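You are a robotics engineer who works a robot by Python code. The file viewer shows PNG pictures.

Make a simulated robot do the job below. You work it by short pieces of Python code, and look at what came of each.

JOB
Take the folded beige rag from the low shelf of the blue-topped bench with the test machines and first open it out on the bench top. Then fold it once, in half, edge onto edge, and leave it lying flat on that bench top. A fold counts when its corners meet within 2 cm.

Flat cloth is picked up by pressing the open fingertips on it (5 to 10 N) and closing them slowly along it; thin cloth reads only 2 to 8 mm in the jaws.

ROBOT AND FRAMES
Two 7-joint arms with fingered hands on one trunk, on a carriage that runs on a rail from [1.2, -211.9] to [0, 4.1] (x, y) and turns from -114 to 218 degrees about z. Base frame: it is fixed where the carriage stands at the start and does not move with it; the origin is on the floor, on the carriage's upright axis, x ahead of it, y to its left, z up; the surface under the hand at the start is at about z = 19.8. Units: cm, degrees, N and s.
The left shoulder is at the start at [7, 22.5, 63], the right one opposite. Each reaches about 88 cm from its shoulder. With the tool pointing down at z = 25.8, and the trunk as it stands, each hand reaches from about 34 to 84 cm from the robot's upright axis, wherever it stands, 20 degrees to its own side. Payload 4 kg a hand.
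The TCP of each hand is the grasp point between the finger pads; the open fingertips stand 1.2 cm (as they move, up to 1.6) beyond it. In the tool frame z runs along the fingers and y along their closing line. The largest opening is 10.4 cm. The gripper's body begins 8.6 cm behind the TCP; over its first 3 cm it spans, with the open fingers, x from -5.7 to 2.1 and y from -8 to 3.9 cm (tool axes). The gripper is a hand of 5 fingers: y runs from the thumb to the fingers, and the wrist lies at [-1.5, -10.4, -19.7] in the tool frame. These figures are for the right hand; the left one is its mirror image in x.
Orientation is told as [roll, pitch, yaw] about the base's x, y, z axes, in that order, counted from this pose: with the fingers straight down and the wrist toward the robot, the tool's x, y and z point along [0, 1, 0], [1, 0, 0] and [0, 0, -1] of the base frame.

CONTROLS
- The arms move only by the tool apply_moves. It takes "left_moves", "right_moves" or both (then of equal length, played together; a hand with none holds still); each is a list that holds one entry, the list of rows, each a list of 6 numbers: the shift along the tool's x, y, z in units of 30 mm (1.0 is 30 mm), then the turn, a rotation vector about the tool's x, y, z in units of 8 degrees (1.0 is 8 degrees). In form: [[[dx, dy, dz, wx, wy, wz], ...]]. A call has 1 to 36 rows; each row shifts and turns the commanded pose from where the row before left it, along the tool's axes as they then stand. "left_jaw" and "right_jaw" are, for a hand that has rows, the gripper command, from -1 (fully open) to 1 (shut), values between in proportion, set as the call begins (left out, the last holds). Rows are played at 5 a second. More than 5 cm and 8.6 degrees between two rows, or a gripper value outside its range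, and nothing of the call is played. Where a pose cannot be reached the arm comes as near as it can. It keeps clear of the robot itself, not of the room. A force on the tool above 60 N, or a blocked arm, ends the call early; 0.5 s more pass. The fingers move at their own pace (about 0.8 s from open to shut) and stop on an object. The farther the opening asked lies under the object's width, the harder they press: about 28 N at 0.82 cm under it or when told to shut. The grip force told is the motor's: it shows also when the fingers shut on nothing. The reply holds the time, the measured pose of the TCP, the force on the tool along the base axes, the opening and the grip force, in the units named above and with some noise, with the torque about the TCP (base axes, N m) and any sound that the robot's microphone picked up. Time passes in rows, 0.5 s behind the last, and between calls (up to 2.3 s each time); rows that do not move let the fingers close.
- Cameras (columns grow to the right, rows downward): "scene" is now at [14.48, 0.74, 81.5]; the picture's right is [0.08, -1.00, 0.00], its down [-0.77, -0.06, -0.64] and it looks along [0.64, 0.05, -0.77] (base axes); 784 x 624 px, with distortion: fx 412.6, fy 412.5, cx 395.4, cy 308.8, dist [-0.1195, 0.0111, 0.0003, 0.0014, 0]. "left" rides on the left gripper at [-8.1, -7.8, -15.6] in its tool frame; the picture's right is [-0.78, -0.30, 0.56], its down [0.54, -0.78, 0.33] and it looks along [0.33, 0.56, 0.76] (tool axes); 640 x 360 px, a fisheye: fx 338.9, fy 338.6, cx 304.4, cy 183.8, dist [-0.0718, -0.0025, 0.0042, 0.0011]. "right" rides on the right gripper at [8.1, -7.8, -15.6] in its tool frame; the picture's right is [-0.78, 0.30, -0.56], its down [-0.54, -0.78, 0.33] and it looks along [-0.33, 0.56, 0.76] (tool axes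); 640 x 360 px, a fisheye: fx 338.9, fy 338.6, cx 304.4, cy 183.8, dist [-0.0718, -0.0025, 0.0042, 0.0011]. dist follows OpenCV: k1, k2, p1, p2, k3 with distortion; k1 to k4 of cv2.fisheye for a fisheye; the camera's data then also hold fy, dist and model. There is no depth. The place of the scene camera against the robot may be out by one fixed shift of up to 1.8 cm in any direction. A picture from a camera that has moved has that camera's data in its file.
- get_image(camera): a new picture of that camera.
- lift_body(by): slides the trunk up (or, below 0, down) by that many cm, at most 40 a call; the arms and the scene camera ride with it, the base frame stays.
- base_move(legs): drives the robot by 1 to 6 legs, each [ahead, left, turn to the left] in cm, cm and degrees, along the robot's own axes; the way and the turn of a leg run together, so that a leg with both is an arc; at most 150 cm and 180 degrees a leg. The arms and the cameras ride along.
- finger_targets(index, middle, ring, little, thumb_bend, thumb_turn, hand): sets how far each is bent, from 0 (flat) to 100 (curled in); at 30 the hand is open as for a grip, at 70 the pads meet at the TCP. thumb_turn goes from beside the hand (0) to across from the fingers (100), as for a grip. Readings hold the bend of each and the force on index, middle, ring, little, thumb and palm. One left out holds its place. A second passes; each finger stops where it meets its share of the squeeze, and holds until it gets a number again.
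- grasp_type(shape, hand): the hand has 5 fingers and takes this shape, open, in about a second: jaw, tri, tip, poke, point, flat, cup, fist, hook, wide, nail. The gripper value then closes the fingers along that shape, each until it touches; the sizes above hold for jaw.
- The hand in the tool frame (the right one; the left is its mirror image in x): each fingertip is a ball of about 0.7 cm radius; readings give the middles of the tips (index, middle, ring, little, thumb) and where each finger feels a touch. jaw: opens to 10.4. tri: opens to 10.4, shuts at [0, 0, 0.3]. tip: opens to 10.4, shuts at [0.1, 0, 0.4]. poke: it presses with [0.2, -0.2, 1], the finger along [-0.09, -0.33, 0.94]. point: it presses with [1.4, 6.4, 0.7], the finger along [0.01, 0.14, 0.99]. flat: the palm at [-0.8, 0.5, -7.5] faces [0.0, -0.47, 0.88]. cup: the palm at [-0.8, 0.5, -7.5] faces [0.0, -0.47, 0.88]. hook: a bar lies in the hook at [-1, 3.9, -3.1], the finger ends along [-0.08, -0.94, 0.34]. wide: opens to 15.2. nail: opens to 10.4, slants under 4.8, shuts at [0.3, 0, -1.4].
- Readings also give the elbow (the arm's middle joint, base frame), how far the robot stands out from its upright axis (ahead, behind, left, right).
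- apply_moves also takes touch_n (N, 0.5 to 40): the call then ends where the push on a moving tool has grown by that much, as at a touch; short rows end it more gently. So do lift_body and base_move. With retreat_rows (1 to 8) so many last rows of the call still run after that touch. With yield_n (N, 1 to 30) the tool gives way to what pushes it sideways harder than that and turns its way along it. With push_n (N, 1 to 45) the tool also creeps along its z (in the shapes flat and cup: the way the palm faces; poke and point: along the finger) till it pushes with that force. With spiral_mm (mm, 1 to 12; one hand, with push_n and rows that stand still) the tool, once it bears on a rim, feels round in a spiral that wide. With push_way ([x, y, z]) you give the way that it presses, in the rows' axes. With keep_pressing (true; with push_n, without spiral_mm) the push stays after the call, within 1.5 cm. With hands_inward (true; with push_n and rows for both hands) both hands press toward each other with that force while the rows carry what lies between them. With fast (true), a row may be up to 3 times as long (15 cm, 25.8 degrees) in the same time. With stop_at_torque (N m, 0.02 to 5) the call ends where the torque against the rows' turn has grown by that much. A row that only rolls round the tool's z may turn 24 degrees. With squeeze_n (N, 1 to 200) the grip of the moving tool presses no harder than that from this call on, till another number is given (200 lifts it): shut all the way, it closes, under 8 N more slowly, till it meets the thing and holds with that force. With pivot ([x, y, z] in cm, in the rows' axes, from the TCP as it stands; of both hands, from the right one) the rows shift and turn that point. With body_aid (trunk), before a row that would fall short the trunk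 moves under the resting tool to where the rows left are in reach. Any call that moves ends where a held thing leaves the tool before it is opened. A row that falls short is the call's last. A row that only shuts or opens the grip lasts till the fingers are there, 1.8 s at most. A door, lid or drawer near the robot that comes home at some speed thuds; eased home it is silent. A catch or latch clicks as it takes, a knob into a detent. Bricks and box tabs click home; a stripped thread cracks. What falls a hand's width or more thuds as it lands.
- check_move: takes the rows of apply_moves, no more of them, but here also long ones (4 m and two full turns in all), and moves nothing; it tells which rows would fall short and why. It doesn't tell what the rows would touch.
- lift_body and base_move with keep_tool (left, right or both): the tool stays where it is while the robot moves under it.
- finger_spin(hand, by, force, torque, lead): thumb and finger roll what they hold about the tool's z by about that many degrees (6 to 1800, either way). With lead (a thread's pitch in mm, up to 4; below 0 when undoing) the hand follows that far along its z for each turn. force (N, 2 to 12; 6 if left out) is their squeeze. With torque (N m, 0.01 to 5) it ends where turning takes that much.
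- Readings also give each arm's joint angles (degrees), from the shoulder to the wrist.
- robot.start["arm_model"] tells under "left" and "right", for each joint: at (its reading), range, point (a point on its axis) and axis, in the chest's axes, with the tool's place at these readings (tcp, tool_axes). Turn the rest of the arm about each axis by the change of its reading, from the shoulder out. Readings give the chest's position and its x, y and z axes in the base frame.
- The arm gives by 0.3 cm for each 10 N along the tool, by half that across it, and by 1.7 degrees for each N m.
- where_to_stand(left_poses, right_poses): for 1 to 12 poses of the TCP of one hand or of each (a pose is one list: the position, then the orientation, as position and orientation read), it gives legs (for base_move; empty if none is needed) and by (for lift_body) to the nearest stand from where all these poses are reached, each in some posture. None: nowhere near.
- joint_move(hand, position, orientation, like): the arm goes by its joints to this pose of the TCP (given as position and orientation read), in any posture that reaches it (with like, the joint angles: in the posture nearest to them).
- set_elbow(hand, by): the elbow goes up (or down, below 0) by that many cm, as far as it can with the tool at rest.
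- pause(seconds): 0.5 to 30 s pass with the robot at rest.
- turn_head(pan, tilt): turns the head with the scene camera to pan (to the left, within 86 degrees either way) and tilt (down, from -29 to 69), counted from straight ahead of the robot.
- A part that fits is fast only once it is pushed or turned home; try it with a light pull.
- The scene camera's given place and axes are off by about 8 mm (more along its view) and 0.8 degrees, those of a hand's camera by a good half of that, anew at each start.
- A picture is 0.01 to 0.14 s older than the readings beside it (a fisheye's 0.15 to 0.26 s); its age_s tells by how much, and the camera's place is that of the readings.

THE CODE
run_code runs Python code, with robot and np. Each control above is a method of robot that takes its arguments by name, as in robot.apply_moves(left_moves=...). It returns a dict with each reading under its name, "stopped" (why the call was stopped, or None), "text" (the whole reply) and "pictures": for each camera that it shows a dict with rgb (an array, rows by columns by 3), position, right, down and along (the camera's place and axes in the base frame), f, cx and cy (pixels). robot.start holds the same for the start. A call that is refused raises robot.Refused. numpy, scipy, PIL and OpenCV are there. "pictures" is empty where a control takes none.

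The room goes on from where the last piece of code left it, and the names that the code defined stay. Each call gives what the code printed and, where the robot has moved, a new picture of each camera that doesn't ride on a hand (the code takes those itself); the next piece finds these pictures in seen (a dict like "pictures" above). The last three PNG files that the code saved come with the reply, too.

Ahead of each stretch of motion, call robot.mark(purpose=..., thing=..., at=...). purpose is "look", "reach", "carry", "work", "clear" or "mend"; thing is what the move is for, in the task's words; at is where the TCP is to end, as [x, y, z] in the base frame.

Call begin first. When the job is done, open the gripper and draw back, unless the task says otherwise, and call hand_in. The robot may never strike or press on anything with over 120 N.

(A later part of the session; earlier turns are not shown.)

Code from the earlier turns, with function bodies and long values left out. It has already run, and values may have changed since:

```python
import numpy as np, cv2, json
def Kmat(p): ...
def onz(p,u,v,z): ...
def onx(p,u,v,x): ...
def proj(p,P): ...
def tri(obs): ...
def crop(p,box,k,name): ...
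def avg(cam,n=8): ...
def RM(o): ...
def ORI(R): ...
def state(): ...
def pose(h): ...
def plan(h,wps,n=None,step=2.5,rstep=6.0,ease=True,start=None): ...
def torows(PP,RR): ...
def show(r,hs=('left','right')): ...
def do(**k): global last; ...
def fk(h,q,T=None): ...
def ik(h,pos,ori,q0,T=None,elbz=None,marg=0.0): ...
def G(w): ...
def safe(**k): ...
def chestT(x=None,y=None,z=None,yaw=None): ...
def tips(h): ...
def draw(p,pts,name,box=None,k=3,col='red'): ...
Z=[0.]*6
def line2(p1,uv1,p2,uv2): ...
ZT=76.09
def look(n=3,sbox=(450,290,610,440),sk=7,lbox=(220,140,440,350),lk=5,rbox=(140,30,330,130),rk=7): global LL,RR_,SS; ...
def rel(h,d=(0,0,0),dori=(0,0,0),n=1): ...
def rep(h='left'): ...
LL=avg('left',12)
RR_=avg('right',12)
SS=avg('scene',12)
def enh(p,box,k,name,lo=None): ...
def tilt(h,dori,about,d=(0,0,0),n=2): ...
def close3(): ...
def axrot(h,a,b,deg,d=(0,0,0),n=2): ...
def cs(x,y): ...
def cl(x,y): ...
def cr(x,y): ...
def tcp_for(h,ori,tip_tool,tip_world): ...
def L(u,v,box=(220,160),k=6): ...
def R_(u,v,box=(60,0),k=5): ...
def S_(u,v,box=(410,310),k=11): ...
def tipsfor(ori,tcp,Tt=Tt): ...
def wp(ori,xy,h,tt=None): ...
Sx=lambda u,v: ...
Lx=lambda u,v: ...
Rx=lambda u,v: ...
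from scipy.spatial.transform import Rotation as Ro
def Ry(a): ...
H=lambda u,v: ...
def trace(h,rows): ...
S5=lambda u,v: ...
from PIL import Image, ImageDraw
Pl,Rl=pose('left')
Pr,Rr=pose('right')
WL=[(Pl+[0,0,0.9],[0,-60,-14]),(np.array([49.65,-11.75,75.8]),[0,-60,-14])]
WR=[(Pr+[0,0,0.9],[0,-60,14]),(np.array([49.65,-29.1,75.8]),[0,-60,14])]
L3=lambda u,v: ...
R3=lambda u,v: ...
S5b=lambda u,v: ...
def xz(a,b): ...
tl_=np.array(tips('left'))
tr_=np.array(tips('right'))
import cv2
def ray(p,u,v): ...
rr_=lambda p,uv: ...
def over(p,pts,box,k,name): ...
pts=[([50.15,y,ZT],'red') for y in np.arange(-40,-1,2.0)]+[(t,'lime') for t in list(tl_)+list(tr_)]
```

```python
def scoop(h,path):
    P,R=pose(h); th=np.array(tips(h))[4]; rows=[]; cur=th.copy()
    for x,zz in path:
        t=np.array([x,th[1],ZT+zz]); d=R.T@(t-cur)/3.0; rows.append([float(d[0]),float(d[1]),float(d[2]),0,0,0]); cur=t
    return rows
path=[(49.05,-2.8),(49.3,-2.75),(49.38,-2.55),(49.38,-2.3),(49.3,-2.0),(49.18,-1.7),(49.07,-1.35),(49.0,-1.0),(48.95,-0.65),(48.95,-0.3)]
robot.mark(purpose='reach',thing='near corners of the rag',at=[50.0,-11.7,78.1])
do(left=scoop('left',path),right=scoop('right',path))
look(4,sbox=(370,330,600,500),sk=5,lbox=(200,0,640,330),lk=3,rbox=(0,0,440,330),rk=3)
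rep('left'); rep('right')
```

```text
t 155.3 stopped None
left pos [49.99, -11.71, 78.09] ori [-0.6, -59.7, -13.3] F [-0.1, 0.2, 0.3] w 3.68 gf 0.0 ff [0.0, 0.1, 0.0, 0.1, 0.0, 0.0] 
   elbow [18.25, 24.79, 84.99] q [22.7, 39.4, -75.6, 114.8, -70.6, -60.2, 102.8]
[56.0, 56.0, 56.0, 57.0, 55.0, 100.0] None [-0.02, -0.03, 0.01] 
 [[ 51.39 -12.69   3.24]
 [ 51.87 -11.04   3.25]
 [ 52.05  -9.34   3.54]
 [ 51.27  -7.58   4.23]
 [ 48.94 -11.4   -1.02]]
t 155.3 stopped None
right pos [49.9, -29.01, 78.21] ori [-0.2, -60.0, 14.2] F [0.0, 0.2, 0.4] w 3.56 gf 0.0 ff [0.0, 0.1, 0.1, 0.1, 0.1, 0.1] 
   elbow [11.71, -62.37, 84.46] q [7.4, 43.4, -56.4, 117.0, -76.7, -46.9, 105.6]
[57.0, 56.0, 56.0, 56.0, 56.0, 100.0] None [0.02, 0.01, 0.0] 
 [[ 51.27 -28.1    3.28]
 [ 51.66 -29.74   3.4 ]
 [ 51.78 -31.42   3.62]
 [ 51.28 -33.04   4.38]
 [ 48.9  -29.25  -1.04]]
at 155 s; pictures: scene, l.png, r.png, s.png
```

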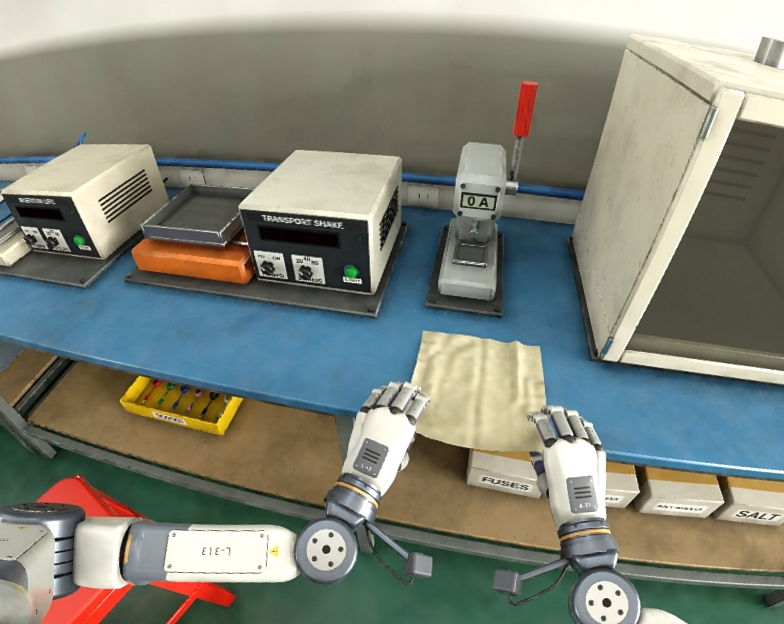

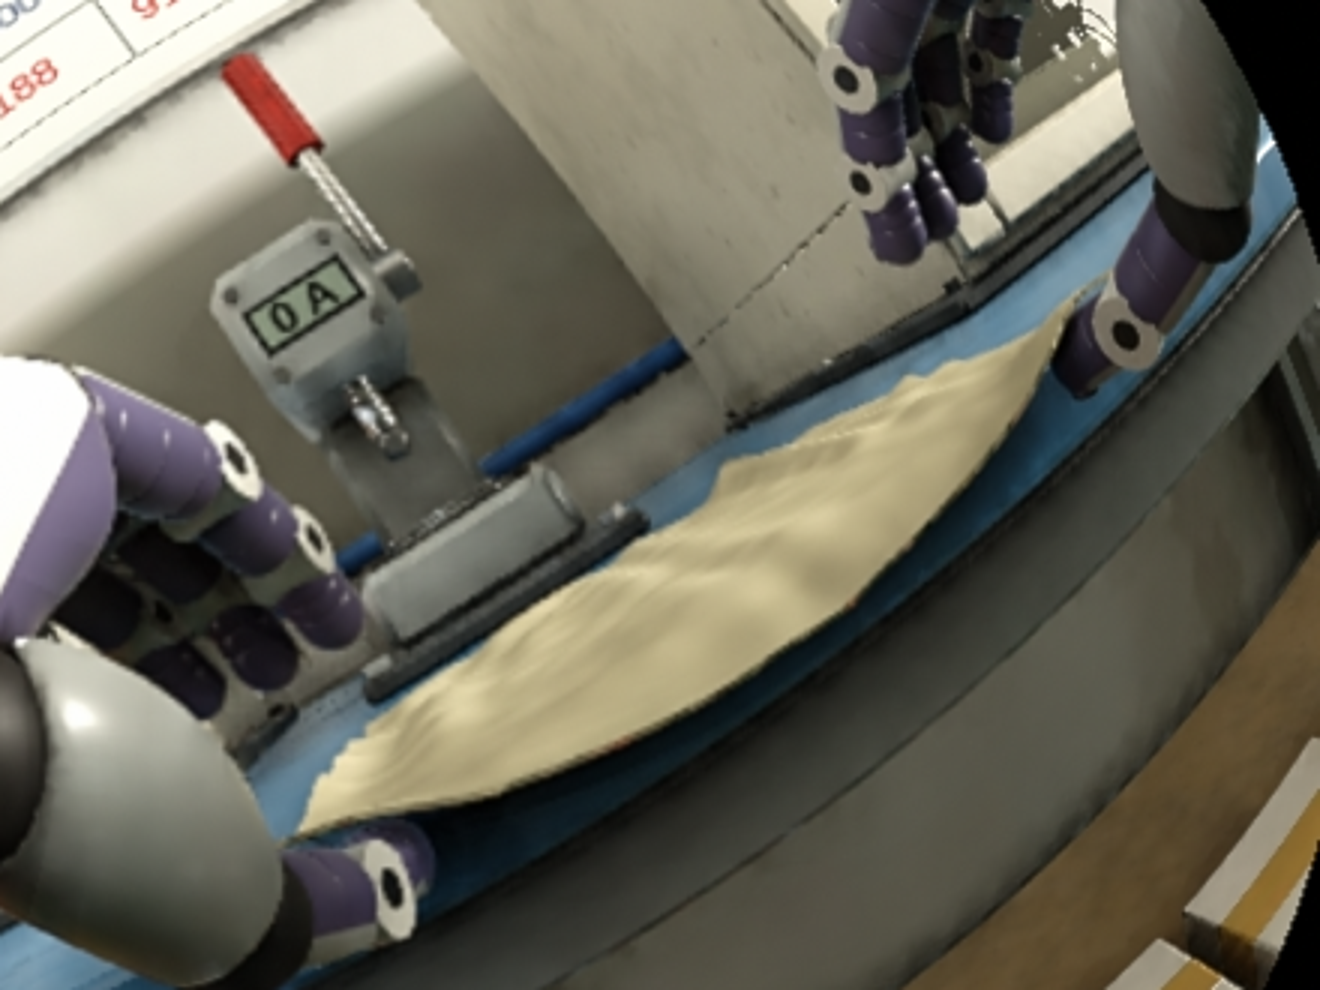

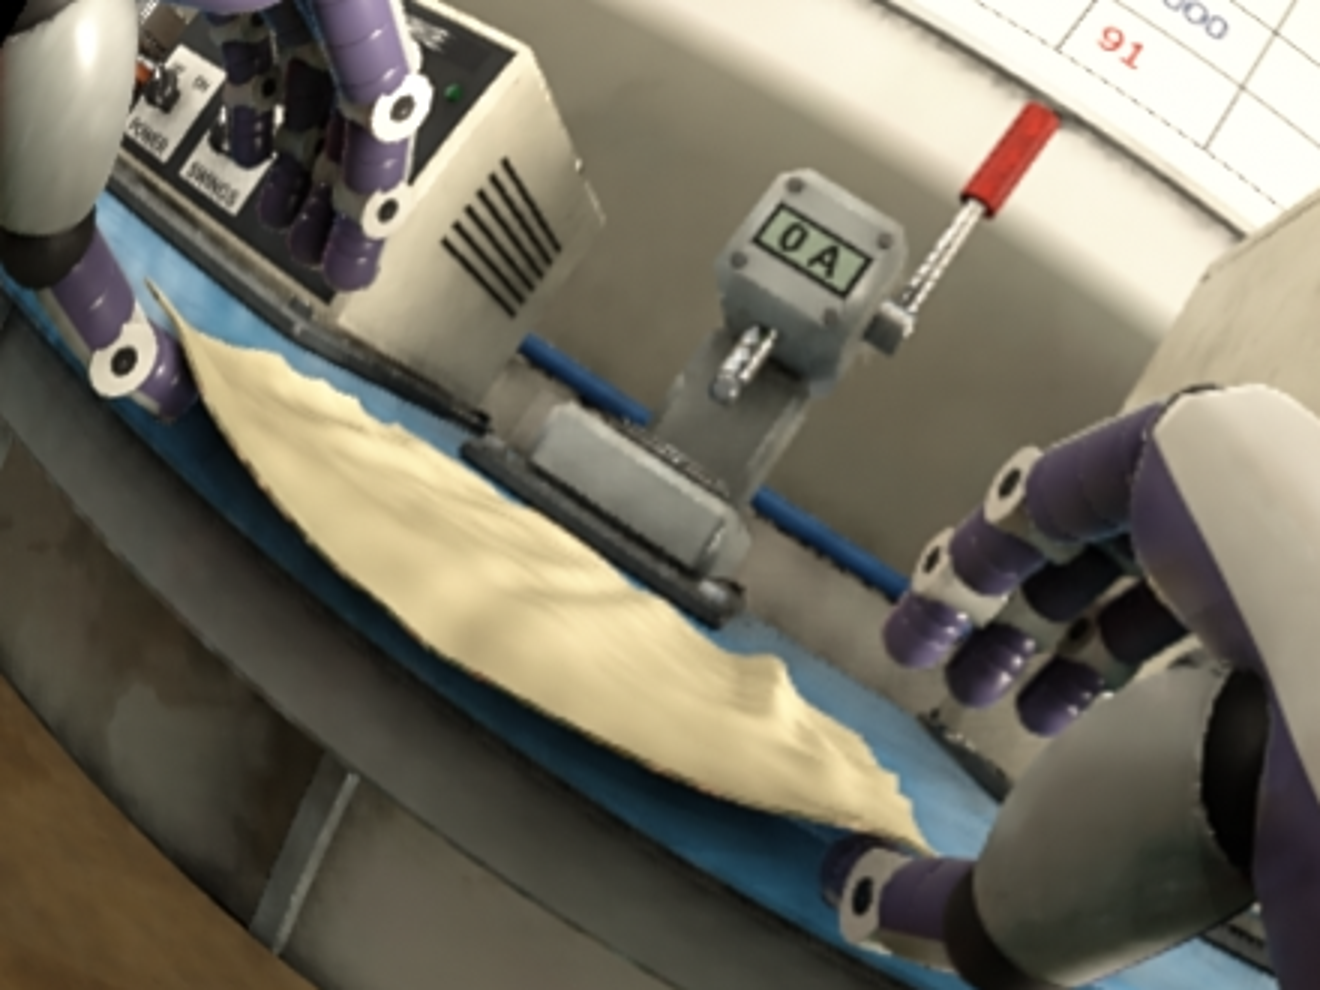

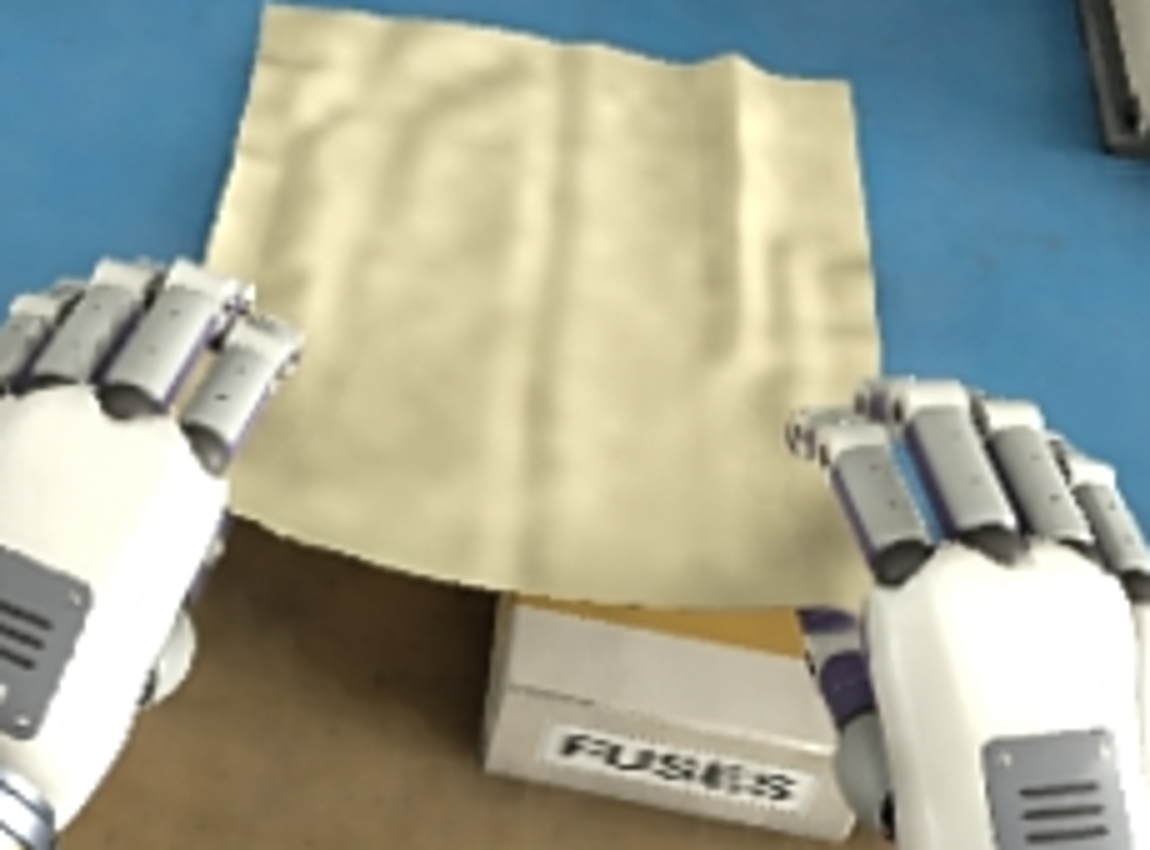

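```python
robot.mark(purpose='reach',thing='near corners of the rag',at=[50.0,-11.7,78.1])
do(left=[Z],right=[Z],left_jaw=1,right_jaw=1,squeeze_n=7)
look(4,sbox=(370,330,600,500),sk=5,lbox=(200,0,640,330),lk=3,rbox=(0,0,440,330),rk=3)
rep('left'); rep('right')
```

```text
t 157.3 stopped None
left pos [49.57, -11.75, 77.87] ori [-0.6, -59.4, -13.3] F [-5.5, -0.5, -0.7] w 0.0 gf 7.4 ff [0.1, 0.0, 0.0, 0.1, 6.2, 0.1] 
   elbow [18.07, 24.86, 85.0] q [22.5, 39.5, -75.7, 115.2, -70.4, -60.3, 102.5]
[70.0, 72.0, 72.0, 72.0, 70.0, 100.0] [-2.54, 0.2, -0.33] [0.0, 0.13, 0.02] 
 [[ 49.76 -12.44   0.98]
 [ 50.11 -10.68   0.73]
 [ 50.23  -9.08   1.03]
 [ 49.58  -7.5    1.89]
 [ 49.47 -11.79  -0.34]]
t 157.3 stopped None
right pos [49.85, -29.0, 78.26] ori [-0.2, -60.0, 14.2] F [-0.7, -0.5, -0.1] w 0.01 gf 4.3 ff [0.0, 0.0, 0.1, 0.1, 0.0, 0.0] 
   elbow [11.71, -62.37, 84.46] q [7.4, 43.4, -56.4, 117.0, -76.7, -46.9, 105.6]
[70.0, 71.0, 72.0, 72.0, 70.0, 100.0] [0.11, -0.13, -0.25] [0.01, 0.01, -0.02] 
 [[ 50.1  -28.27   1.46]
 [ 50.54 -30.02   1.33]
 [ 50.59 -31.74   1.4 ]
 [ 49.95 -33.37   2.27]
 [ 49.85 -29.03   0.32]]
at 158 s; pictures: scene, l.png, r.png, s.png
```

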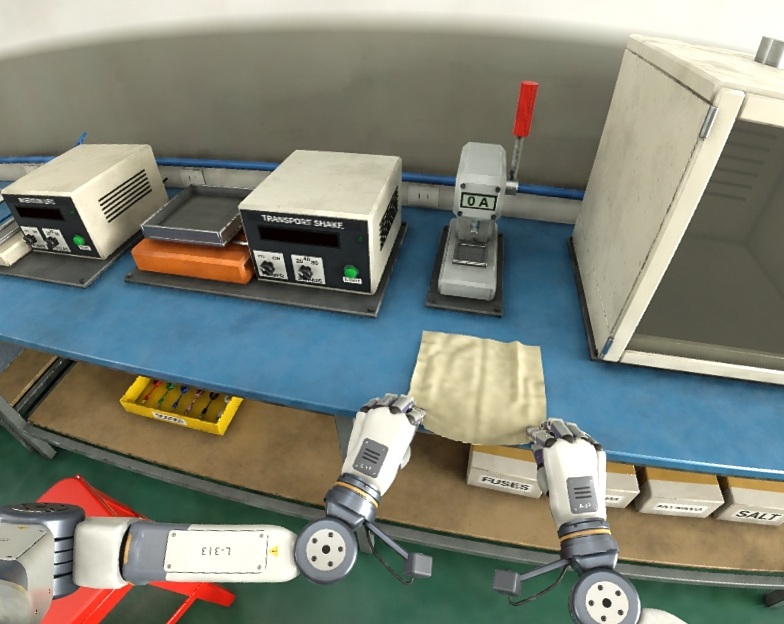

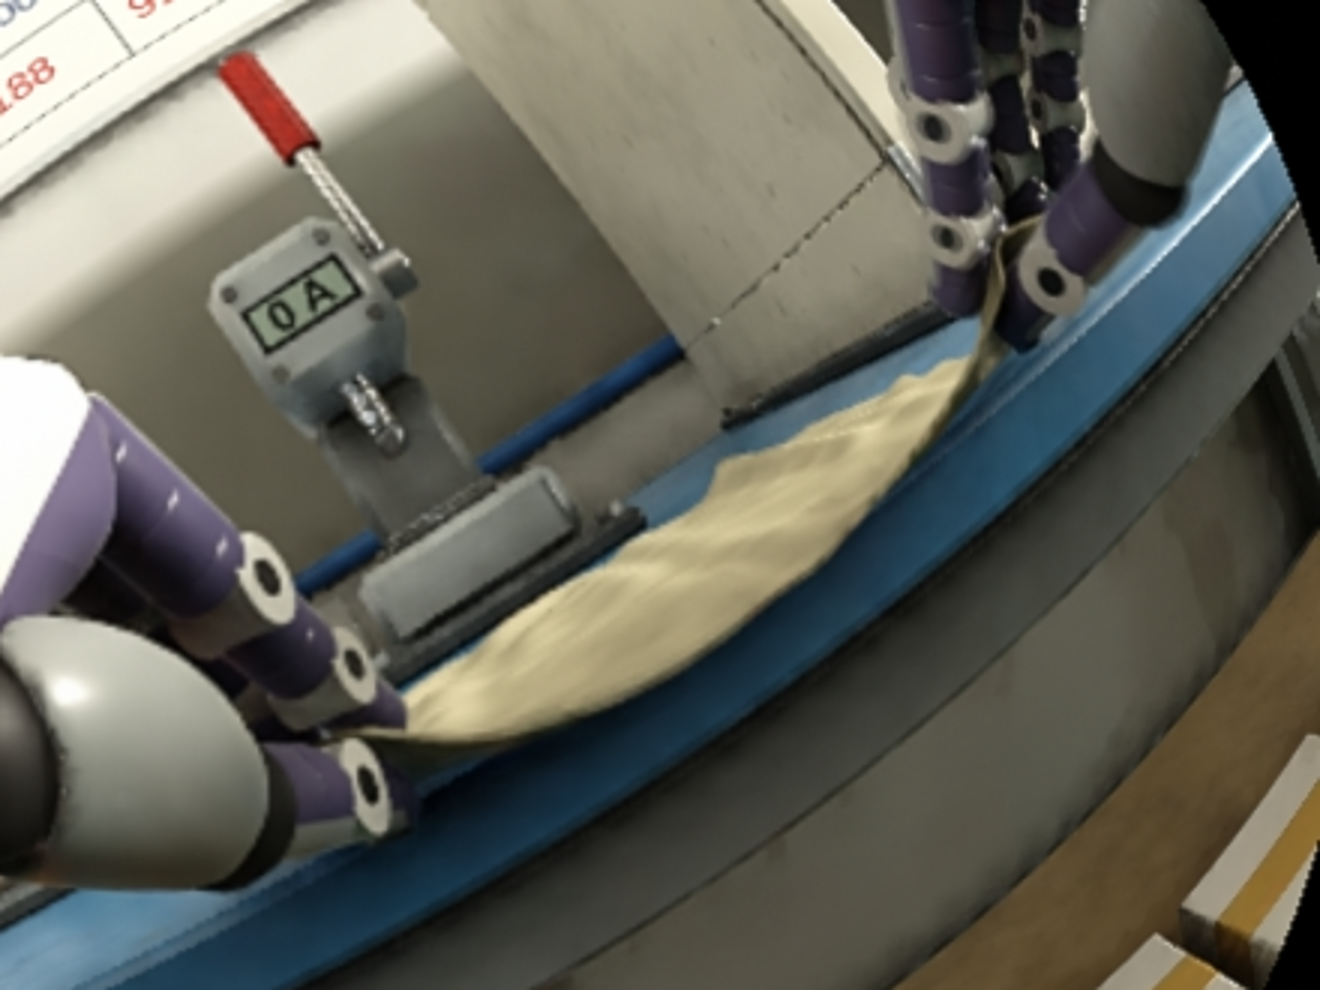

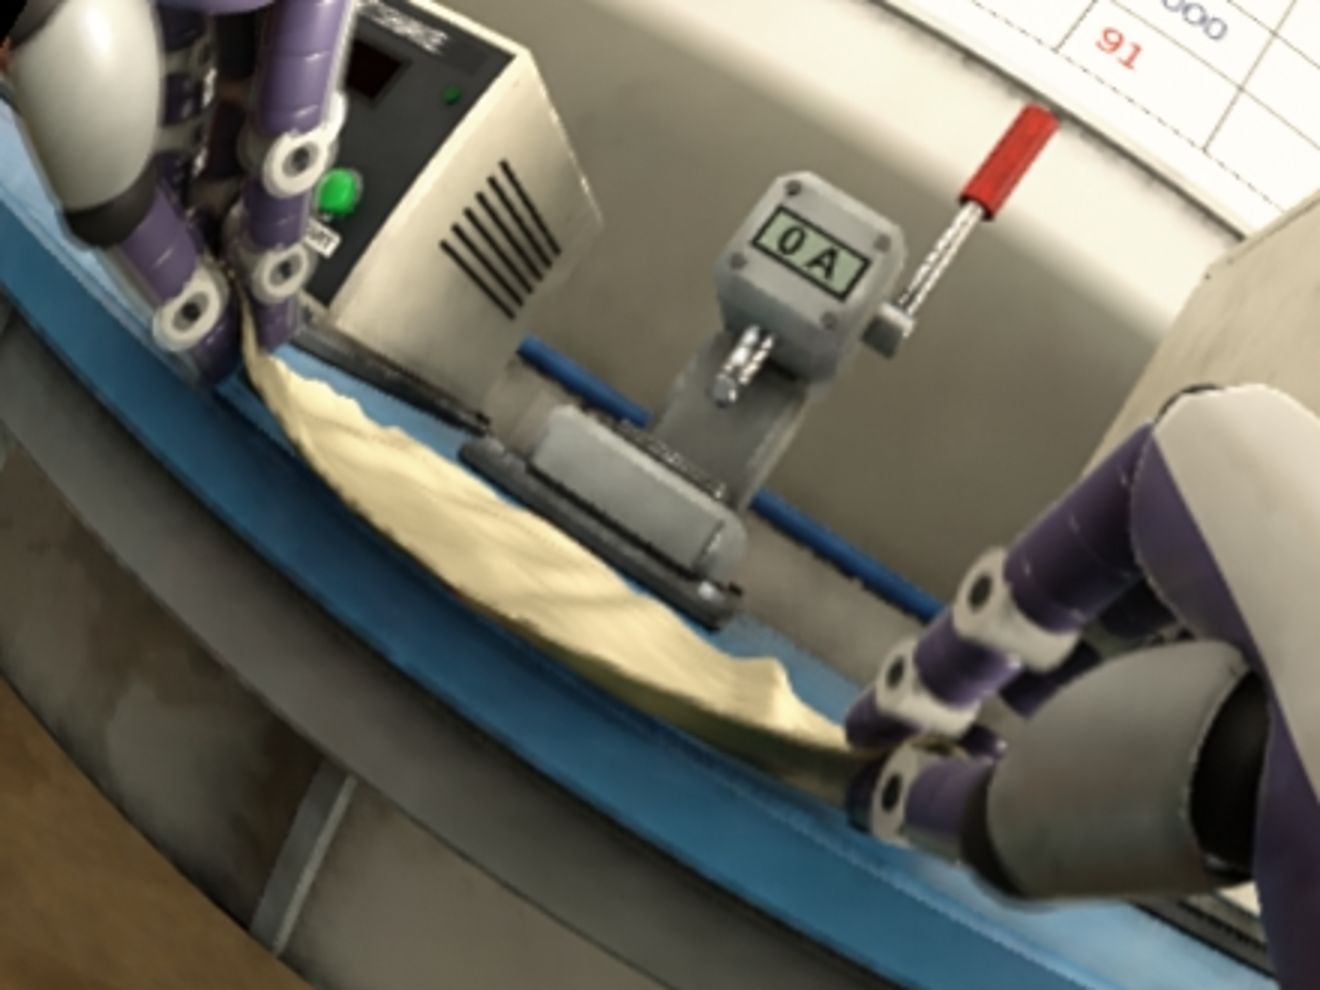

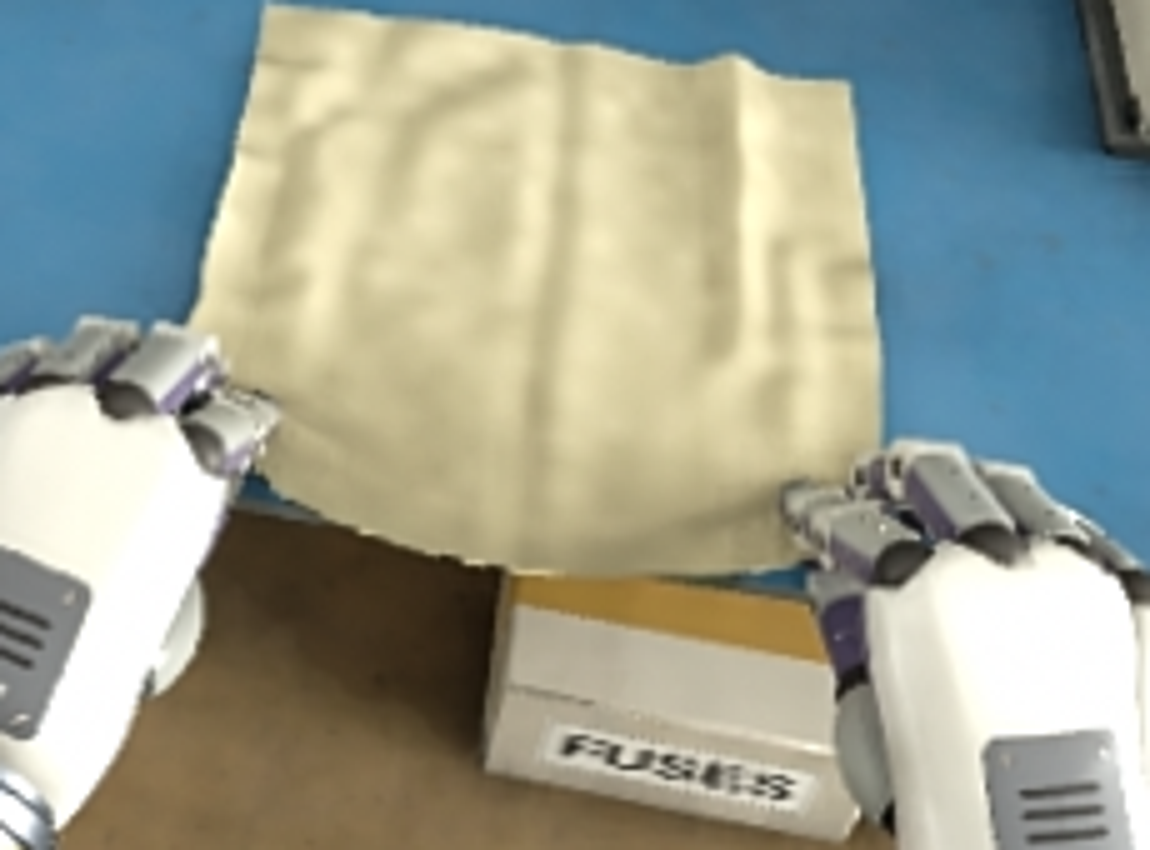

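```python
from scipy.optimize import minimize
XF=69.6; LP=19.9; N=40; ds=LP/N
def solve(px,pz,ang,th0,Lg=1.25,upper=False):
    B=Lg**3; Tm=np.tril(np.ones((N,N)))
    zmin=np.where(np.arange(1,N+1)*ds>12.5,0.2 if upper else 0.0,0.0)
    def E(th):
        d=np.diff(np.r_[np.pi,th]); z=np.cumsum(np.sin(th))*ds
        e=B/2*(d**2).sum()/ds+z.sum()*ds+B/(2*ds)*(th[-1]-ang)**2
        g=B/ds*(d-np.r_[d[1:],0])+np.cos(th)*ds*ds*np.arange(N,0,-1); g[-1]+=B/ds*(th[-1]-ang)
        return e,g
    cons=[{'type':'eq','fun':lambda th:[XF+np.cos(th).sum()*ds-px,np.sin(th).sum()*ds-pz],'jac':lambda th:np.array([-np.sin(th)*ds,np.cos(th)*ds])},
          {'type':'ineq','fun':lambda th:(np.cumsum(np.sin(th))*ds-zmin)[:-1],'jac':lambda th:(Tm*np.cos(th)*ds)[:-1]}]
    r=minimize(E,th0,jac=True,constraints=cons,method='SLSQP',options={'maxiter':300,'ftol':1e-9}); return r.x,r.fun
def run(path,Lg=1.25,draw=None):
    th=np.full(N,np.pi); th[-8:]=np.linspace(np.pi,2.6,8); out=[]
    for px,pz,a in path:
        up=px>61.5
        th,e=solve(px,pz,np.radians(a),th,Lg,up); _,e2=solve(px+0.02,pz,np.radians(a),th,Lg,up)
        x=XF+np.cumsum(np.cos(th))*ds; z=np.cumsum(np.sin(th))*ds
        lie=(np.argmax(z>0.02))*ds
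        out.append((px,pz,a,(e2-e)/0.02,lie,x.min(),x,z))
    return out
path=[(50.3,2.0,150),(51,3.4,140),(52.3,5,128),(54,6.5,115),(56,7.7,103),(58,8.2,92),(60,7.9,85),(62,7.0,80),(63.7,5.6,77),(65,4.2,75),(66,3.0,75),(66.6,2.1,75)]
im=Image.new('RGB',(1200,520),'white'); d=ImageDraw.Draw(im)
for Lg,c in ((1.25,'blue'),(1.6,'red')):
    for o in run(path,Lg):
        print(Lg,o[:3],'H %.2f lying %.1f ratio %.2f xmin %.1f'%(o[3],o[4],o[3]/o[4],o[5]))
        d.line([((x-48)*50,500-z*50) for x,z in zip(o[6],o[7])],fill=c,width=2)
im.save('sim.png')
```

```text
1.25 (50.3, 2.0, 150) H -2.83 lying 15.4 ratio -0.18 xmin 50.3
1.25 (51, 3.4, 140) H -3.38 lying 13.4 ratio -0.25 xmin 51.0
1.25 (52.3, 5, 128) H -2.18 lying 12.4 ratio -0.17 xmin 52.3
1.25 (54, 6.5, 115) H -1.14 lying 11.4 ratio -0.10 xmin 54.0
1.25 (56, 7.7, 103) H -0.21 lying 10.9 ratio -0.02 xmin 56.0
1.25 (58, 8.2, 92) H 0.59 lying 10.9 ratio 0.05 xmin 57.3
1.25 (60, 7.9, 85) H 1.13 lying 10.9 ratio 0.10 xmin 57.6
1.25 (62, 7.0, 80) H 1.15 lying 10.9 ratio 0.11 xmin 57.9
1.25 (63.7, 5.6, 77) H 0.47 lying 10.4 ratio 0.05 xmin 58.7
1.25 (65, 4.2, 75) H 0.12 lying 9.9 ratio 0.01 xmin 59.2
1.25 (66, 3.0, 75) H 0.10 lying 9.9 ratio 0.01 xmin 59.1
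1.25 (66.6, 2.1, 75) H 0.06 lying 9.9 ratio 0.01 xmin 59.0
1.6 (50.3, 2.0, 150) H -1.47 lying 15.4 ratio -0.10 xmin 50.3
1.6 (51, 3.4, 140) H -2.72 lying 13.4 ratio -0.20 xmin 51.0
1.6 (52.3, 5, 128) H -1.75 lying 12.4 ratio -0.14 xmin 52.3
1.6 (54, 6.5, 115) H -0.84 lying 11.4 ratio -0.07 xmin 54.0
1.6 (56, 7.7, 103) H 0.06 lying 10.9 ratio 0.01 xmin 56.0
1.6 (58, 8.2, 92) H 0.86 lying 10.4 ratio 0.08 xmin 57.1
1.6 (60, 7.9, 85) H 1.43 lying 10.4 ratio 0.14 xmin 57.5
1.6 (62, 7.0, 80) H 1.52 lying 10.4 ratio 0.15 xmin 57.8
1.6 (63.7, 5.6, 77) H 1.05 lying 10.4 ratio 0.10 xmin 58.1
1.6 (65, 4.2, 75) H 0.16 lying 9.9 ratio 0.02 xmin 58.9
1.6 (66, 3.0, 75) H -0.05 lying 9.5 ratio -0.01 xmin 59.1
1.6 (66.6, 2.1, 75) H 0.04 lying 9.5 ratio 0.00 xmin 59.1
at 158 s; pictures: sim.png
```

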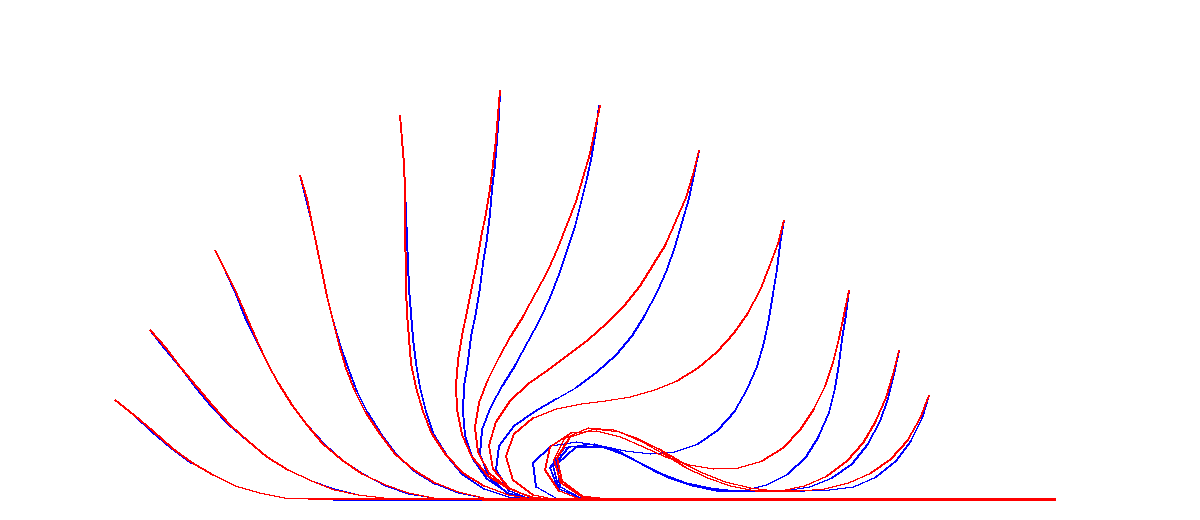

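```python
print('oven door corner',np.round(onz(SS,603,360,ZT+1),1),'wall back',np.round(onz(SS,572,238,ZT+1),1),'wall front',np.round(onz(SS,594,345,ZT+1),1),'plate',np.round(onz(SS,591,360,ZT),1))
print('shaker corner',np.round(onz(SS,371,293,ZT+1.5),1))
PIN={'left':np.array([0,-0.4,0.45]),'right':np.array([0,-0.35,0.45])}
R0={'left':RM([-0.3,-60,-13.6]),'right':RM([-0.2,-60,14.2])}
YP={'left':-11.7,'right':-28.95}
def fpose(h,px,pz,a,y=None):
    R=Ry(150-a)@R0[h]; return np.array([px,YP[h] if y is None else y,ZT+0.06+pz])-R@PIN[h],R
def rows_from(start,poses):
    P,R=start; out=[]
    for P2,R2 in poses:
        out.append([float(x) for x in np.r_[R.T@(P2-P)/3.0,np.degrees(Ro.from_matrix(R.T@R2).as_rotvec())/8]]); P,R=P2,R2
    return out
from scipy.interpolate import PchipInterpolator as PC
K=np.array([(50.15,2.2,149),(51.2,3.4,140),(52.6,4.9,128),(54.3,6.4,115),(56.1,7.6,103),(58,8.1,93),(60,7.8,85),(62,6.9,80),(63.7,5.6,77)])
sK=np.r_[0,np.cumsum(np.hypot(np.diff(K[:,0]),np.diff(K[:,1])))]
u=np.linspace(0,1,20); uu=0.5*u+0.5*(3*u**2-2*u**3)
pts_=PC(sK,K)(uu*sK[-1])
startL=(np.array([49.99,-11.71,78.09]),RM([-0.6,-59.7,-13.3])); startR=pose('right')
PL=[(startL[0]+[-0.35,0,0.35],startL[1])]+[fpose('left',*p) for p in pts_]
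PR=[(startR[0]+[0,0,0.25],startR[1])]+[fpose('right',*p) for p in pts_]
rl=rows_from(startL,PL); rr=rows_from(startR,PR)
print(np.round(rl[:4],2),np.abs(np.array(rl)).max(0))
c=robot.check_move(left_moves=[rl+rows_from(PL[-1],[fpose('left',66.6,2.1,75)])],right_moves=[rr+rows_from(PR[-1],[fpose('right',66.6,2.1,75)])]); print(c['text'])
for h,s in (('left',-1),('right',1)):
    P_,R_w=fpose(h,66.6,2.1,75)
    print(h,np.round(P_,1),[np.round(P_+R_w@np.array(v)*1,1).tolist() for v in ([-1.5*s,-10.4,-19.7],[-5.8*s,4,-11.6],[-5.8*s,5.5,-4],[8.1*s,-7.8,-15.6])])
```

```text
oven door corner [ 67.1 -41.3  77.1] wall back [106.7 -40.2  77.1] wall front [ 70.5 -40.2  77.1] plate [ 67.7 -39.6  76.1]
shaker corner [75.6  2.1 77.6]
[[-0.03  0.04 -0.16  0.    0.    0.  ]
 [ 0.04  0.19  0.01  0.08 -0.01 -0.01]
 [ 0.03  0.17  0.03  0.34 -0.04 -0.07]
 [ 0.03  0.21  0.03  0.42 -0.05 -0.09]] [0.06 0.37 0.16 0.72 0.09 0.16]
every row is in reach
left fingertips at the last pose, as now bent (base frame): [[67.1, -12.4, 78.2], [67.0, -10.7, 77.9], [67.2, -9.0, 77.9], [67.8, -7.4, 78.7], [66.0, -11.7, 78.3]]
right fingertips at the last pose, as now bent (base frame): [[67.2, -28.3, 78.2], [67.2, -30.1, 77.7], [67.3, -31.7, 77.7], [68.0, -33.5, 78.5], [66.3, -29.1, 78.3]]
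left [ 67.1 -11.7  78.6] [[62.4, -4.9, 99.3], [74.4, -4.1, 87.2], [73.8, -5.8, 79.6], [63.3, -15.3, 97.1]]
right [ 67.1 -29.   78.6] [[62.4, -35.9, 99.3], [74.4, -36.6, 87.2], [73.8, -34.8, 79.7], [63.2, -25.4, 97.1]]
at 158 s; pictures: scene
```

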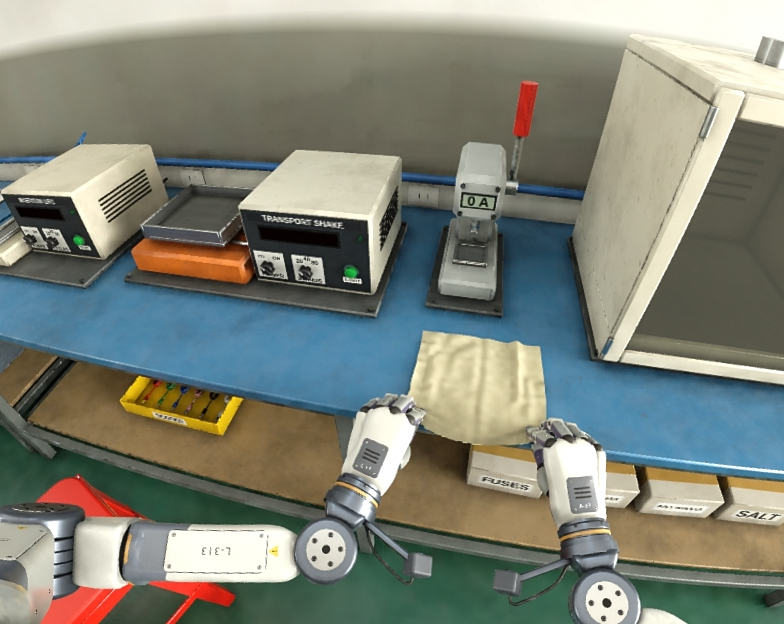

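```python
robot.mark(purpose='work',thing='beige rag (fold it in half)',at=[67.1,-11.7,78.6])
do(left=rl,right=rr,left_jaw=1,right_jaw=1,squeeze_n=10)
look(4,sbox=(370,290,600,460),sk=5,lbox=(120,0,640,360),lk=2,rbox=(0,0,520,360),rk=2)
rep('left'); rep('right'); print(PL[-1][0],PR[-1][0])
```

```text
t 162.4 stopped None
left pos [64.03, -11.66, 82.08] ori [-13.7, 12.3, -7.2] F [-0.1, 1.4, -0.6] w 0.0 gf 5.0 ff [0.0, 0.1, 0.0, 0.1, 0.1, 0.0] 
   elbow [36.2, 17.1, 96.63] q [63.6, 24.1, -60.6, 80.8, 55.1, -75.7, 46.0]
[69.0, 71.0, 72.0, 72.0, 70.0, 100.0] None [0.0, -0.02, -0.03] 
 [[ 64.21 -12.43   5.  ]
 [ 64.13 -10.58   4.64]
 [ 64.19  -8.99   4.64]
 [ 64.82  -7.42   5.52]
 [ 63.12 -11.72   5.07]]
t 162.4 stopped None
right pos [64.29, -29.03, 82.0] ori [13.8, 12.3, 7.2] F [-0.2, -0.1, 0.2] w 0.01 gf 9.7 ff [0.1, 0.0, 0.0, 0.0, 0.0, 0.1] 
   elbow [34.38, -55.68, 96.23] q [61.1, 29.5, -56.3, 81.9, 57.1, -75.9, 40.5]
[70.0, 71.0, 72.0, 72.0, 70.0, 100.0] None [0.01, -0.02, 0.01] 
 [[ 64.39 -28.36   4.92]
 [ 64.45 -29.89   4.41]
 [ 64.43 -31.77   4.48]
 [ 65.09 -33.4    5.34]
 [ 63.49 -29.11   4.97]]
[ 64.19 -11.65  82.09] [ 64.14 -29.    82.1 ]
at 162 s; pictures: scene, l.png, r.png, s.png
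```

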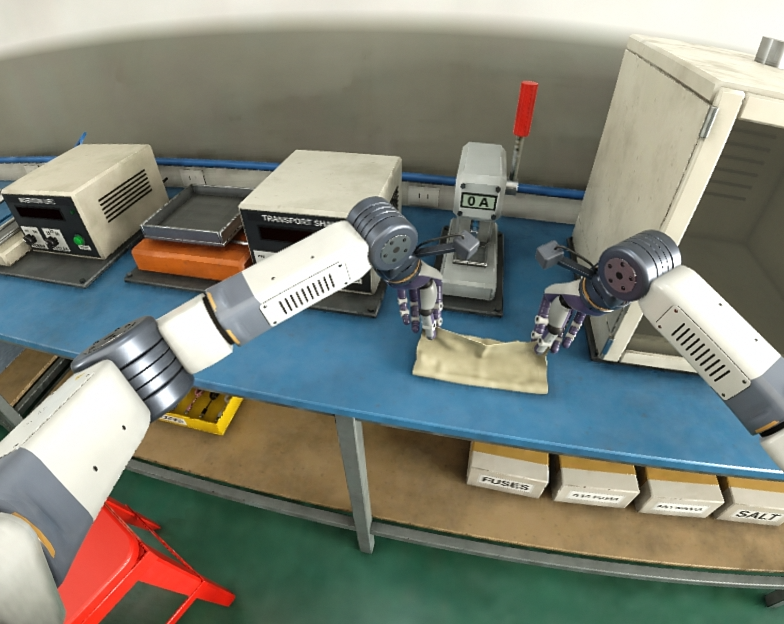

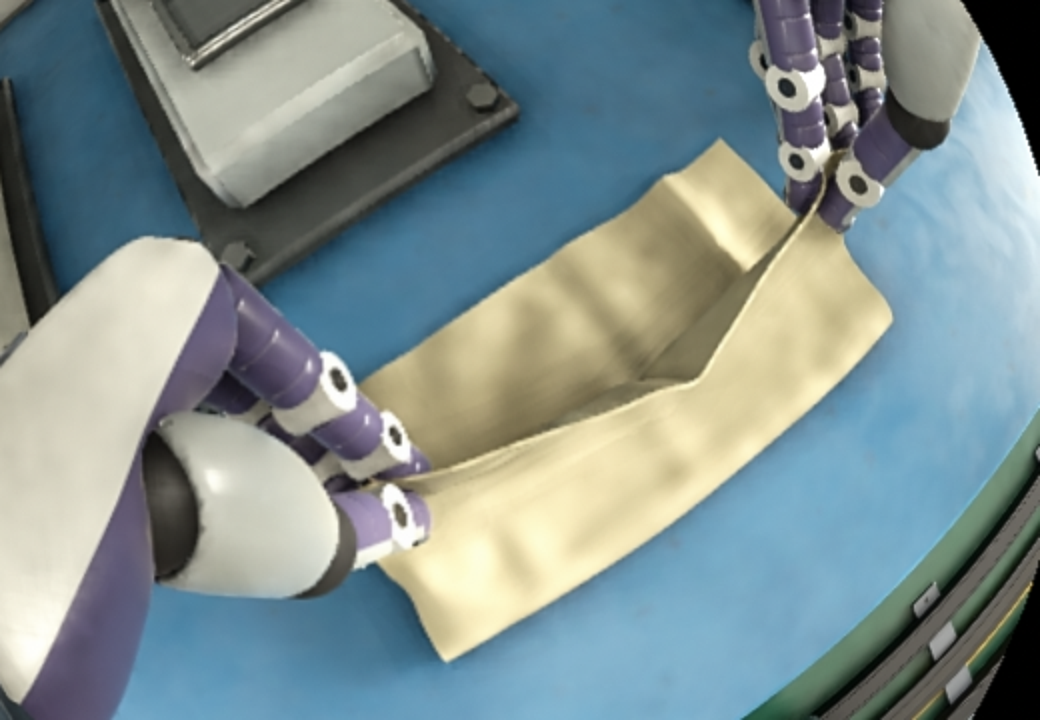

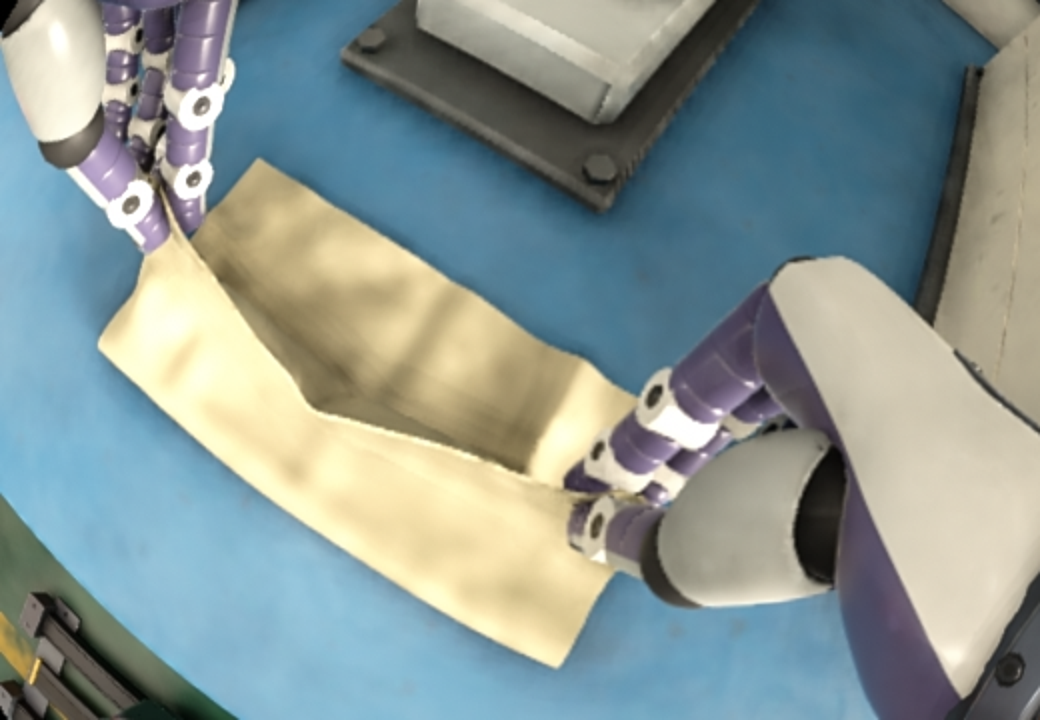

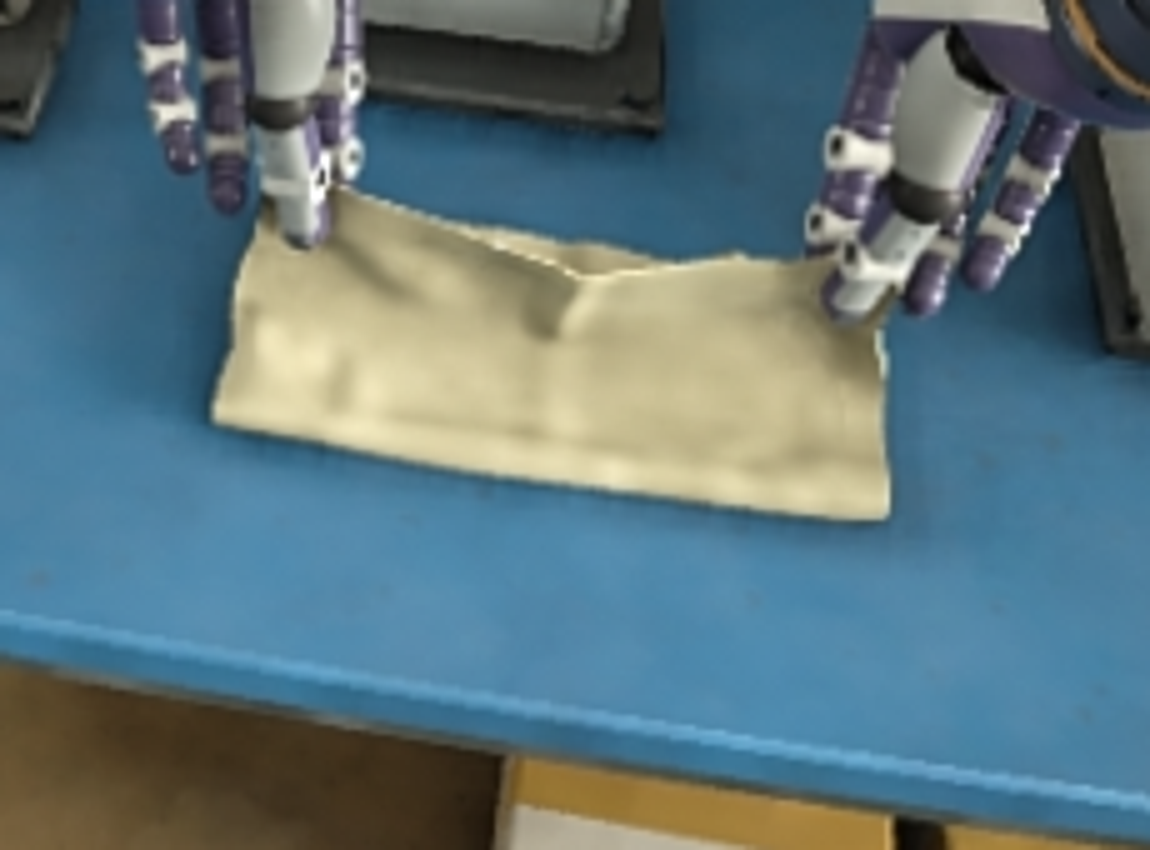

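```python
L2=lambda u,v:L(u,v,(120,0),2); R2=lambda u,v:R_(u,v,(0,0),2)
print('FR L',np.round(onz(LL,*L2(721,138),ZT+.15),2),'FL R',np.round(onz(RR_,*R2(259,158),ZT+.15),2))
print('far mid',np.round(onz(SS,*S5(585,242),ZT+.3),2),np.round(onz(LL,*L2(570,243),ZT+.3),2),np.round(onz(RR_,*R2(472,293),ZT+.3),2))
print('fold L',tri([(LL,*L2(447,660)),(RR_,*R2(98,346)),(SS,*S5(213,414))]))
print('fold R',tri([(LL,*L2(893,318)),(RR_,*R2(558,667)),(SS,*S5(890,515))]))
print('V',tri([(LL,*L2(697,381)),(RR_,*R2(312,407)),(SS,*S5(585,277))]))
print('plate corner',tri([(LL,*L2(519,113)),(RR_,*R2(603,212)),(SS,*S5(660,130))]))
tl_=np.array(tips('left')); tr_=np.array(tips('right'))
print('L thumb',tri([(LL,*L2(413,520)),(RR_,*R2(152,236)),(SS,*S5(307,228))]),tl_[4])
print('R thumb',tri([(LL,*L2(835,215)),(RR_,*R2(587,530)),(SS,*S5(845,300))]),tr_[4])
look(4,sbox=(400,300,560,400),sk=8,lbox=(440,20,620,180),lk=6,rbox=(20,20,200,190),rk=6)
```

```text
FR L [ 69.65 -31.    76.24] FL R [ 69.04 -10.56  76.24]
far mid [ 69.1  -21.02  76.39] [ 69.36 -22.06  76.39] [ 69.21 -21.9   76.39]
fold L (array([58.6 , -9.61, 76.04]), [0.18, 0.21, 0.39])
fold R (array([ 58.89, -31.66,  76.55]), [0.24, 0.12, 0.34])
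V (array([ 61.52, -20.79,  82.38]), [0.17, 0.16, 0.29])
plate corner (array([ 75.59, -23.99,  76.49]), [0.22, 0.29, 0.42])
L thumb (array([ 62.92, -11.89,  80.98]), [0.24, 0.24, 0.46]) [ 63.12 -11.72  81.86]
R thumb (array([ 62.94, -28.99,  81.67]), [0.07, 0.14, 0.15]) [ 63.49 -29.11  81.76]
at 162 s; pictures: l.png, r.png, s.png
```

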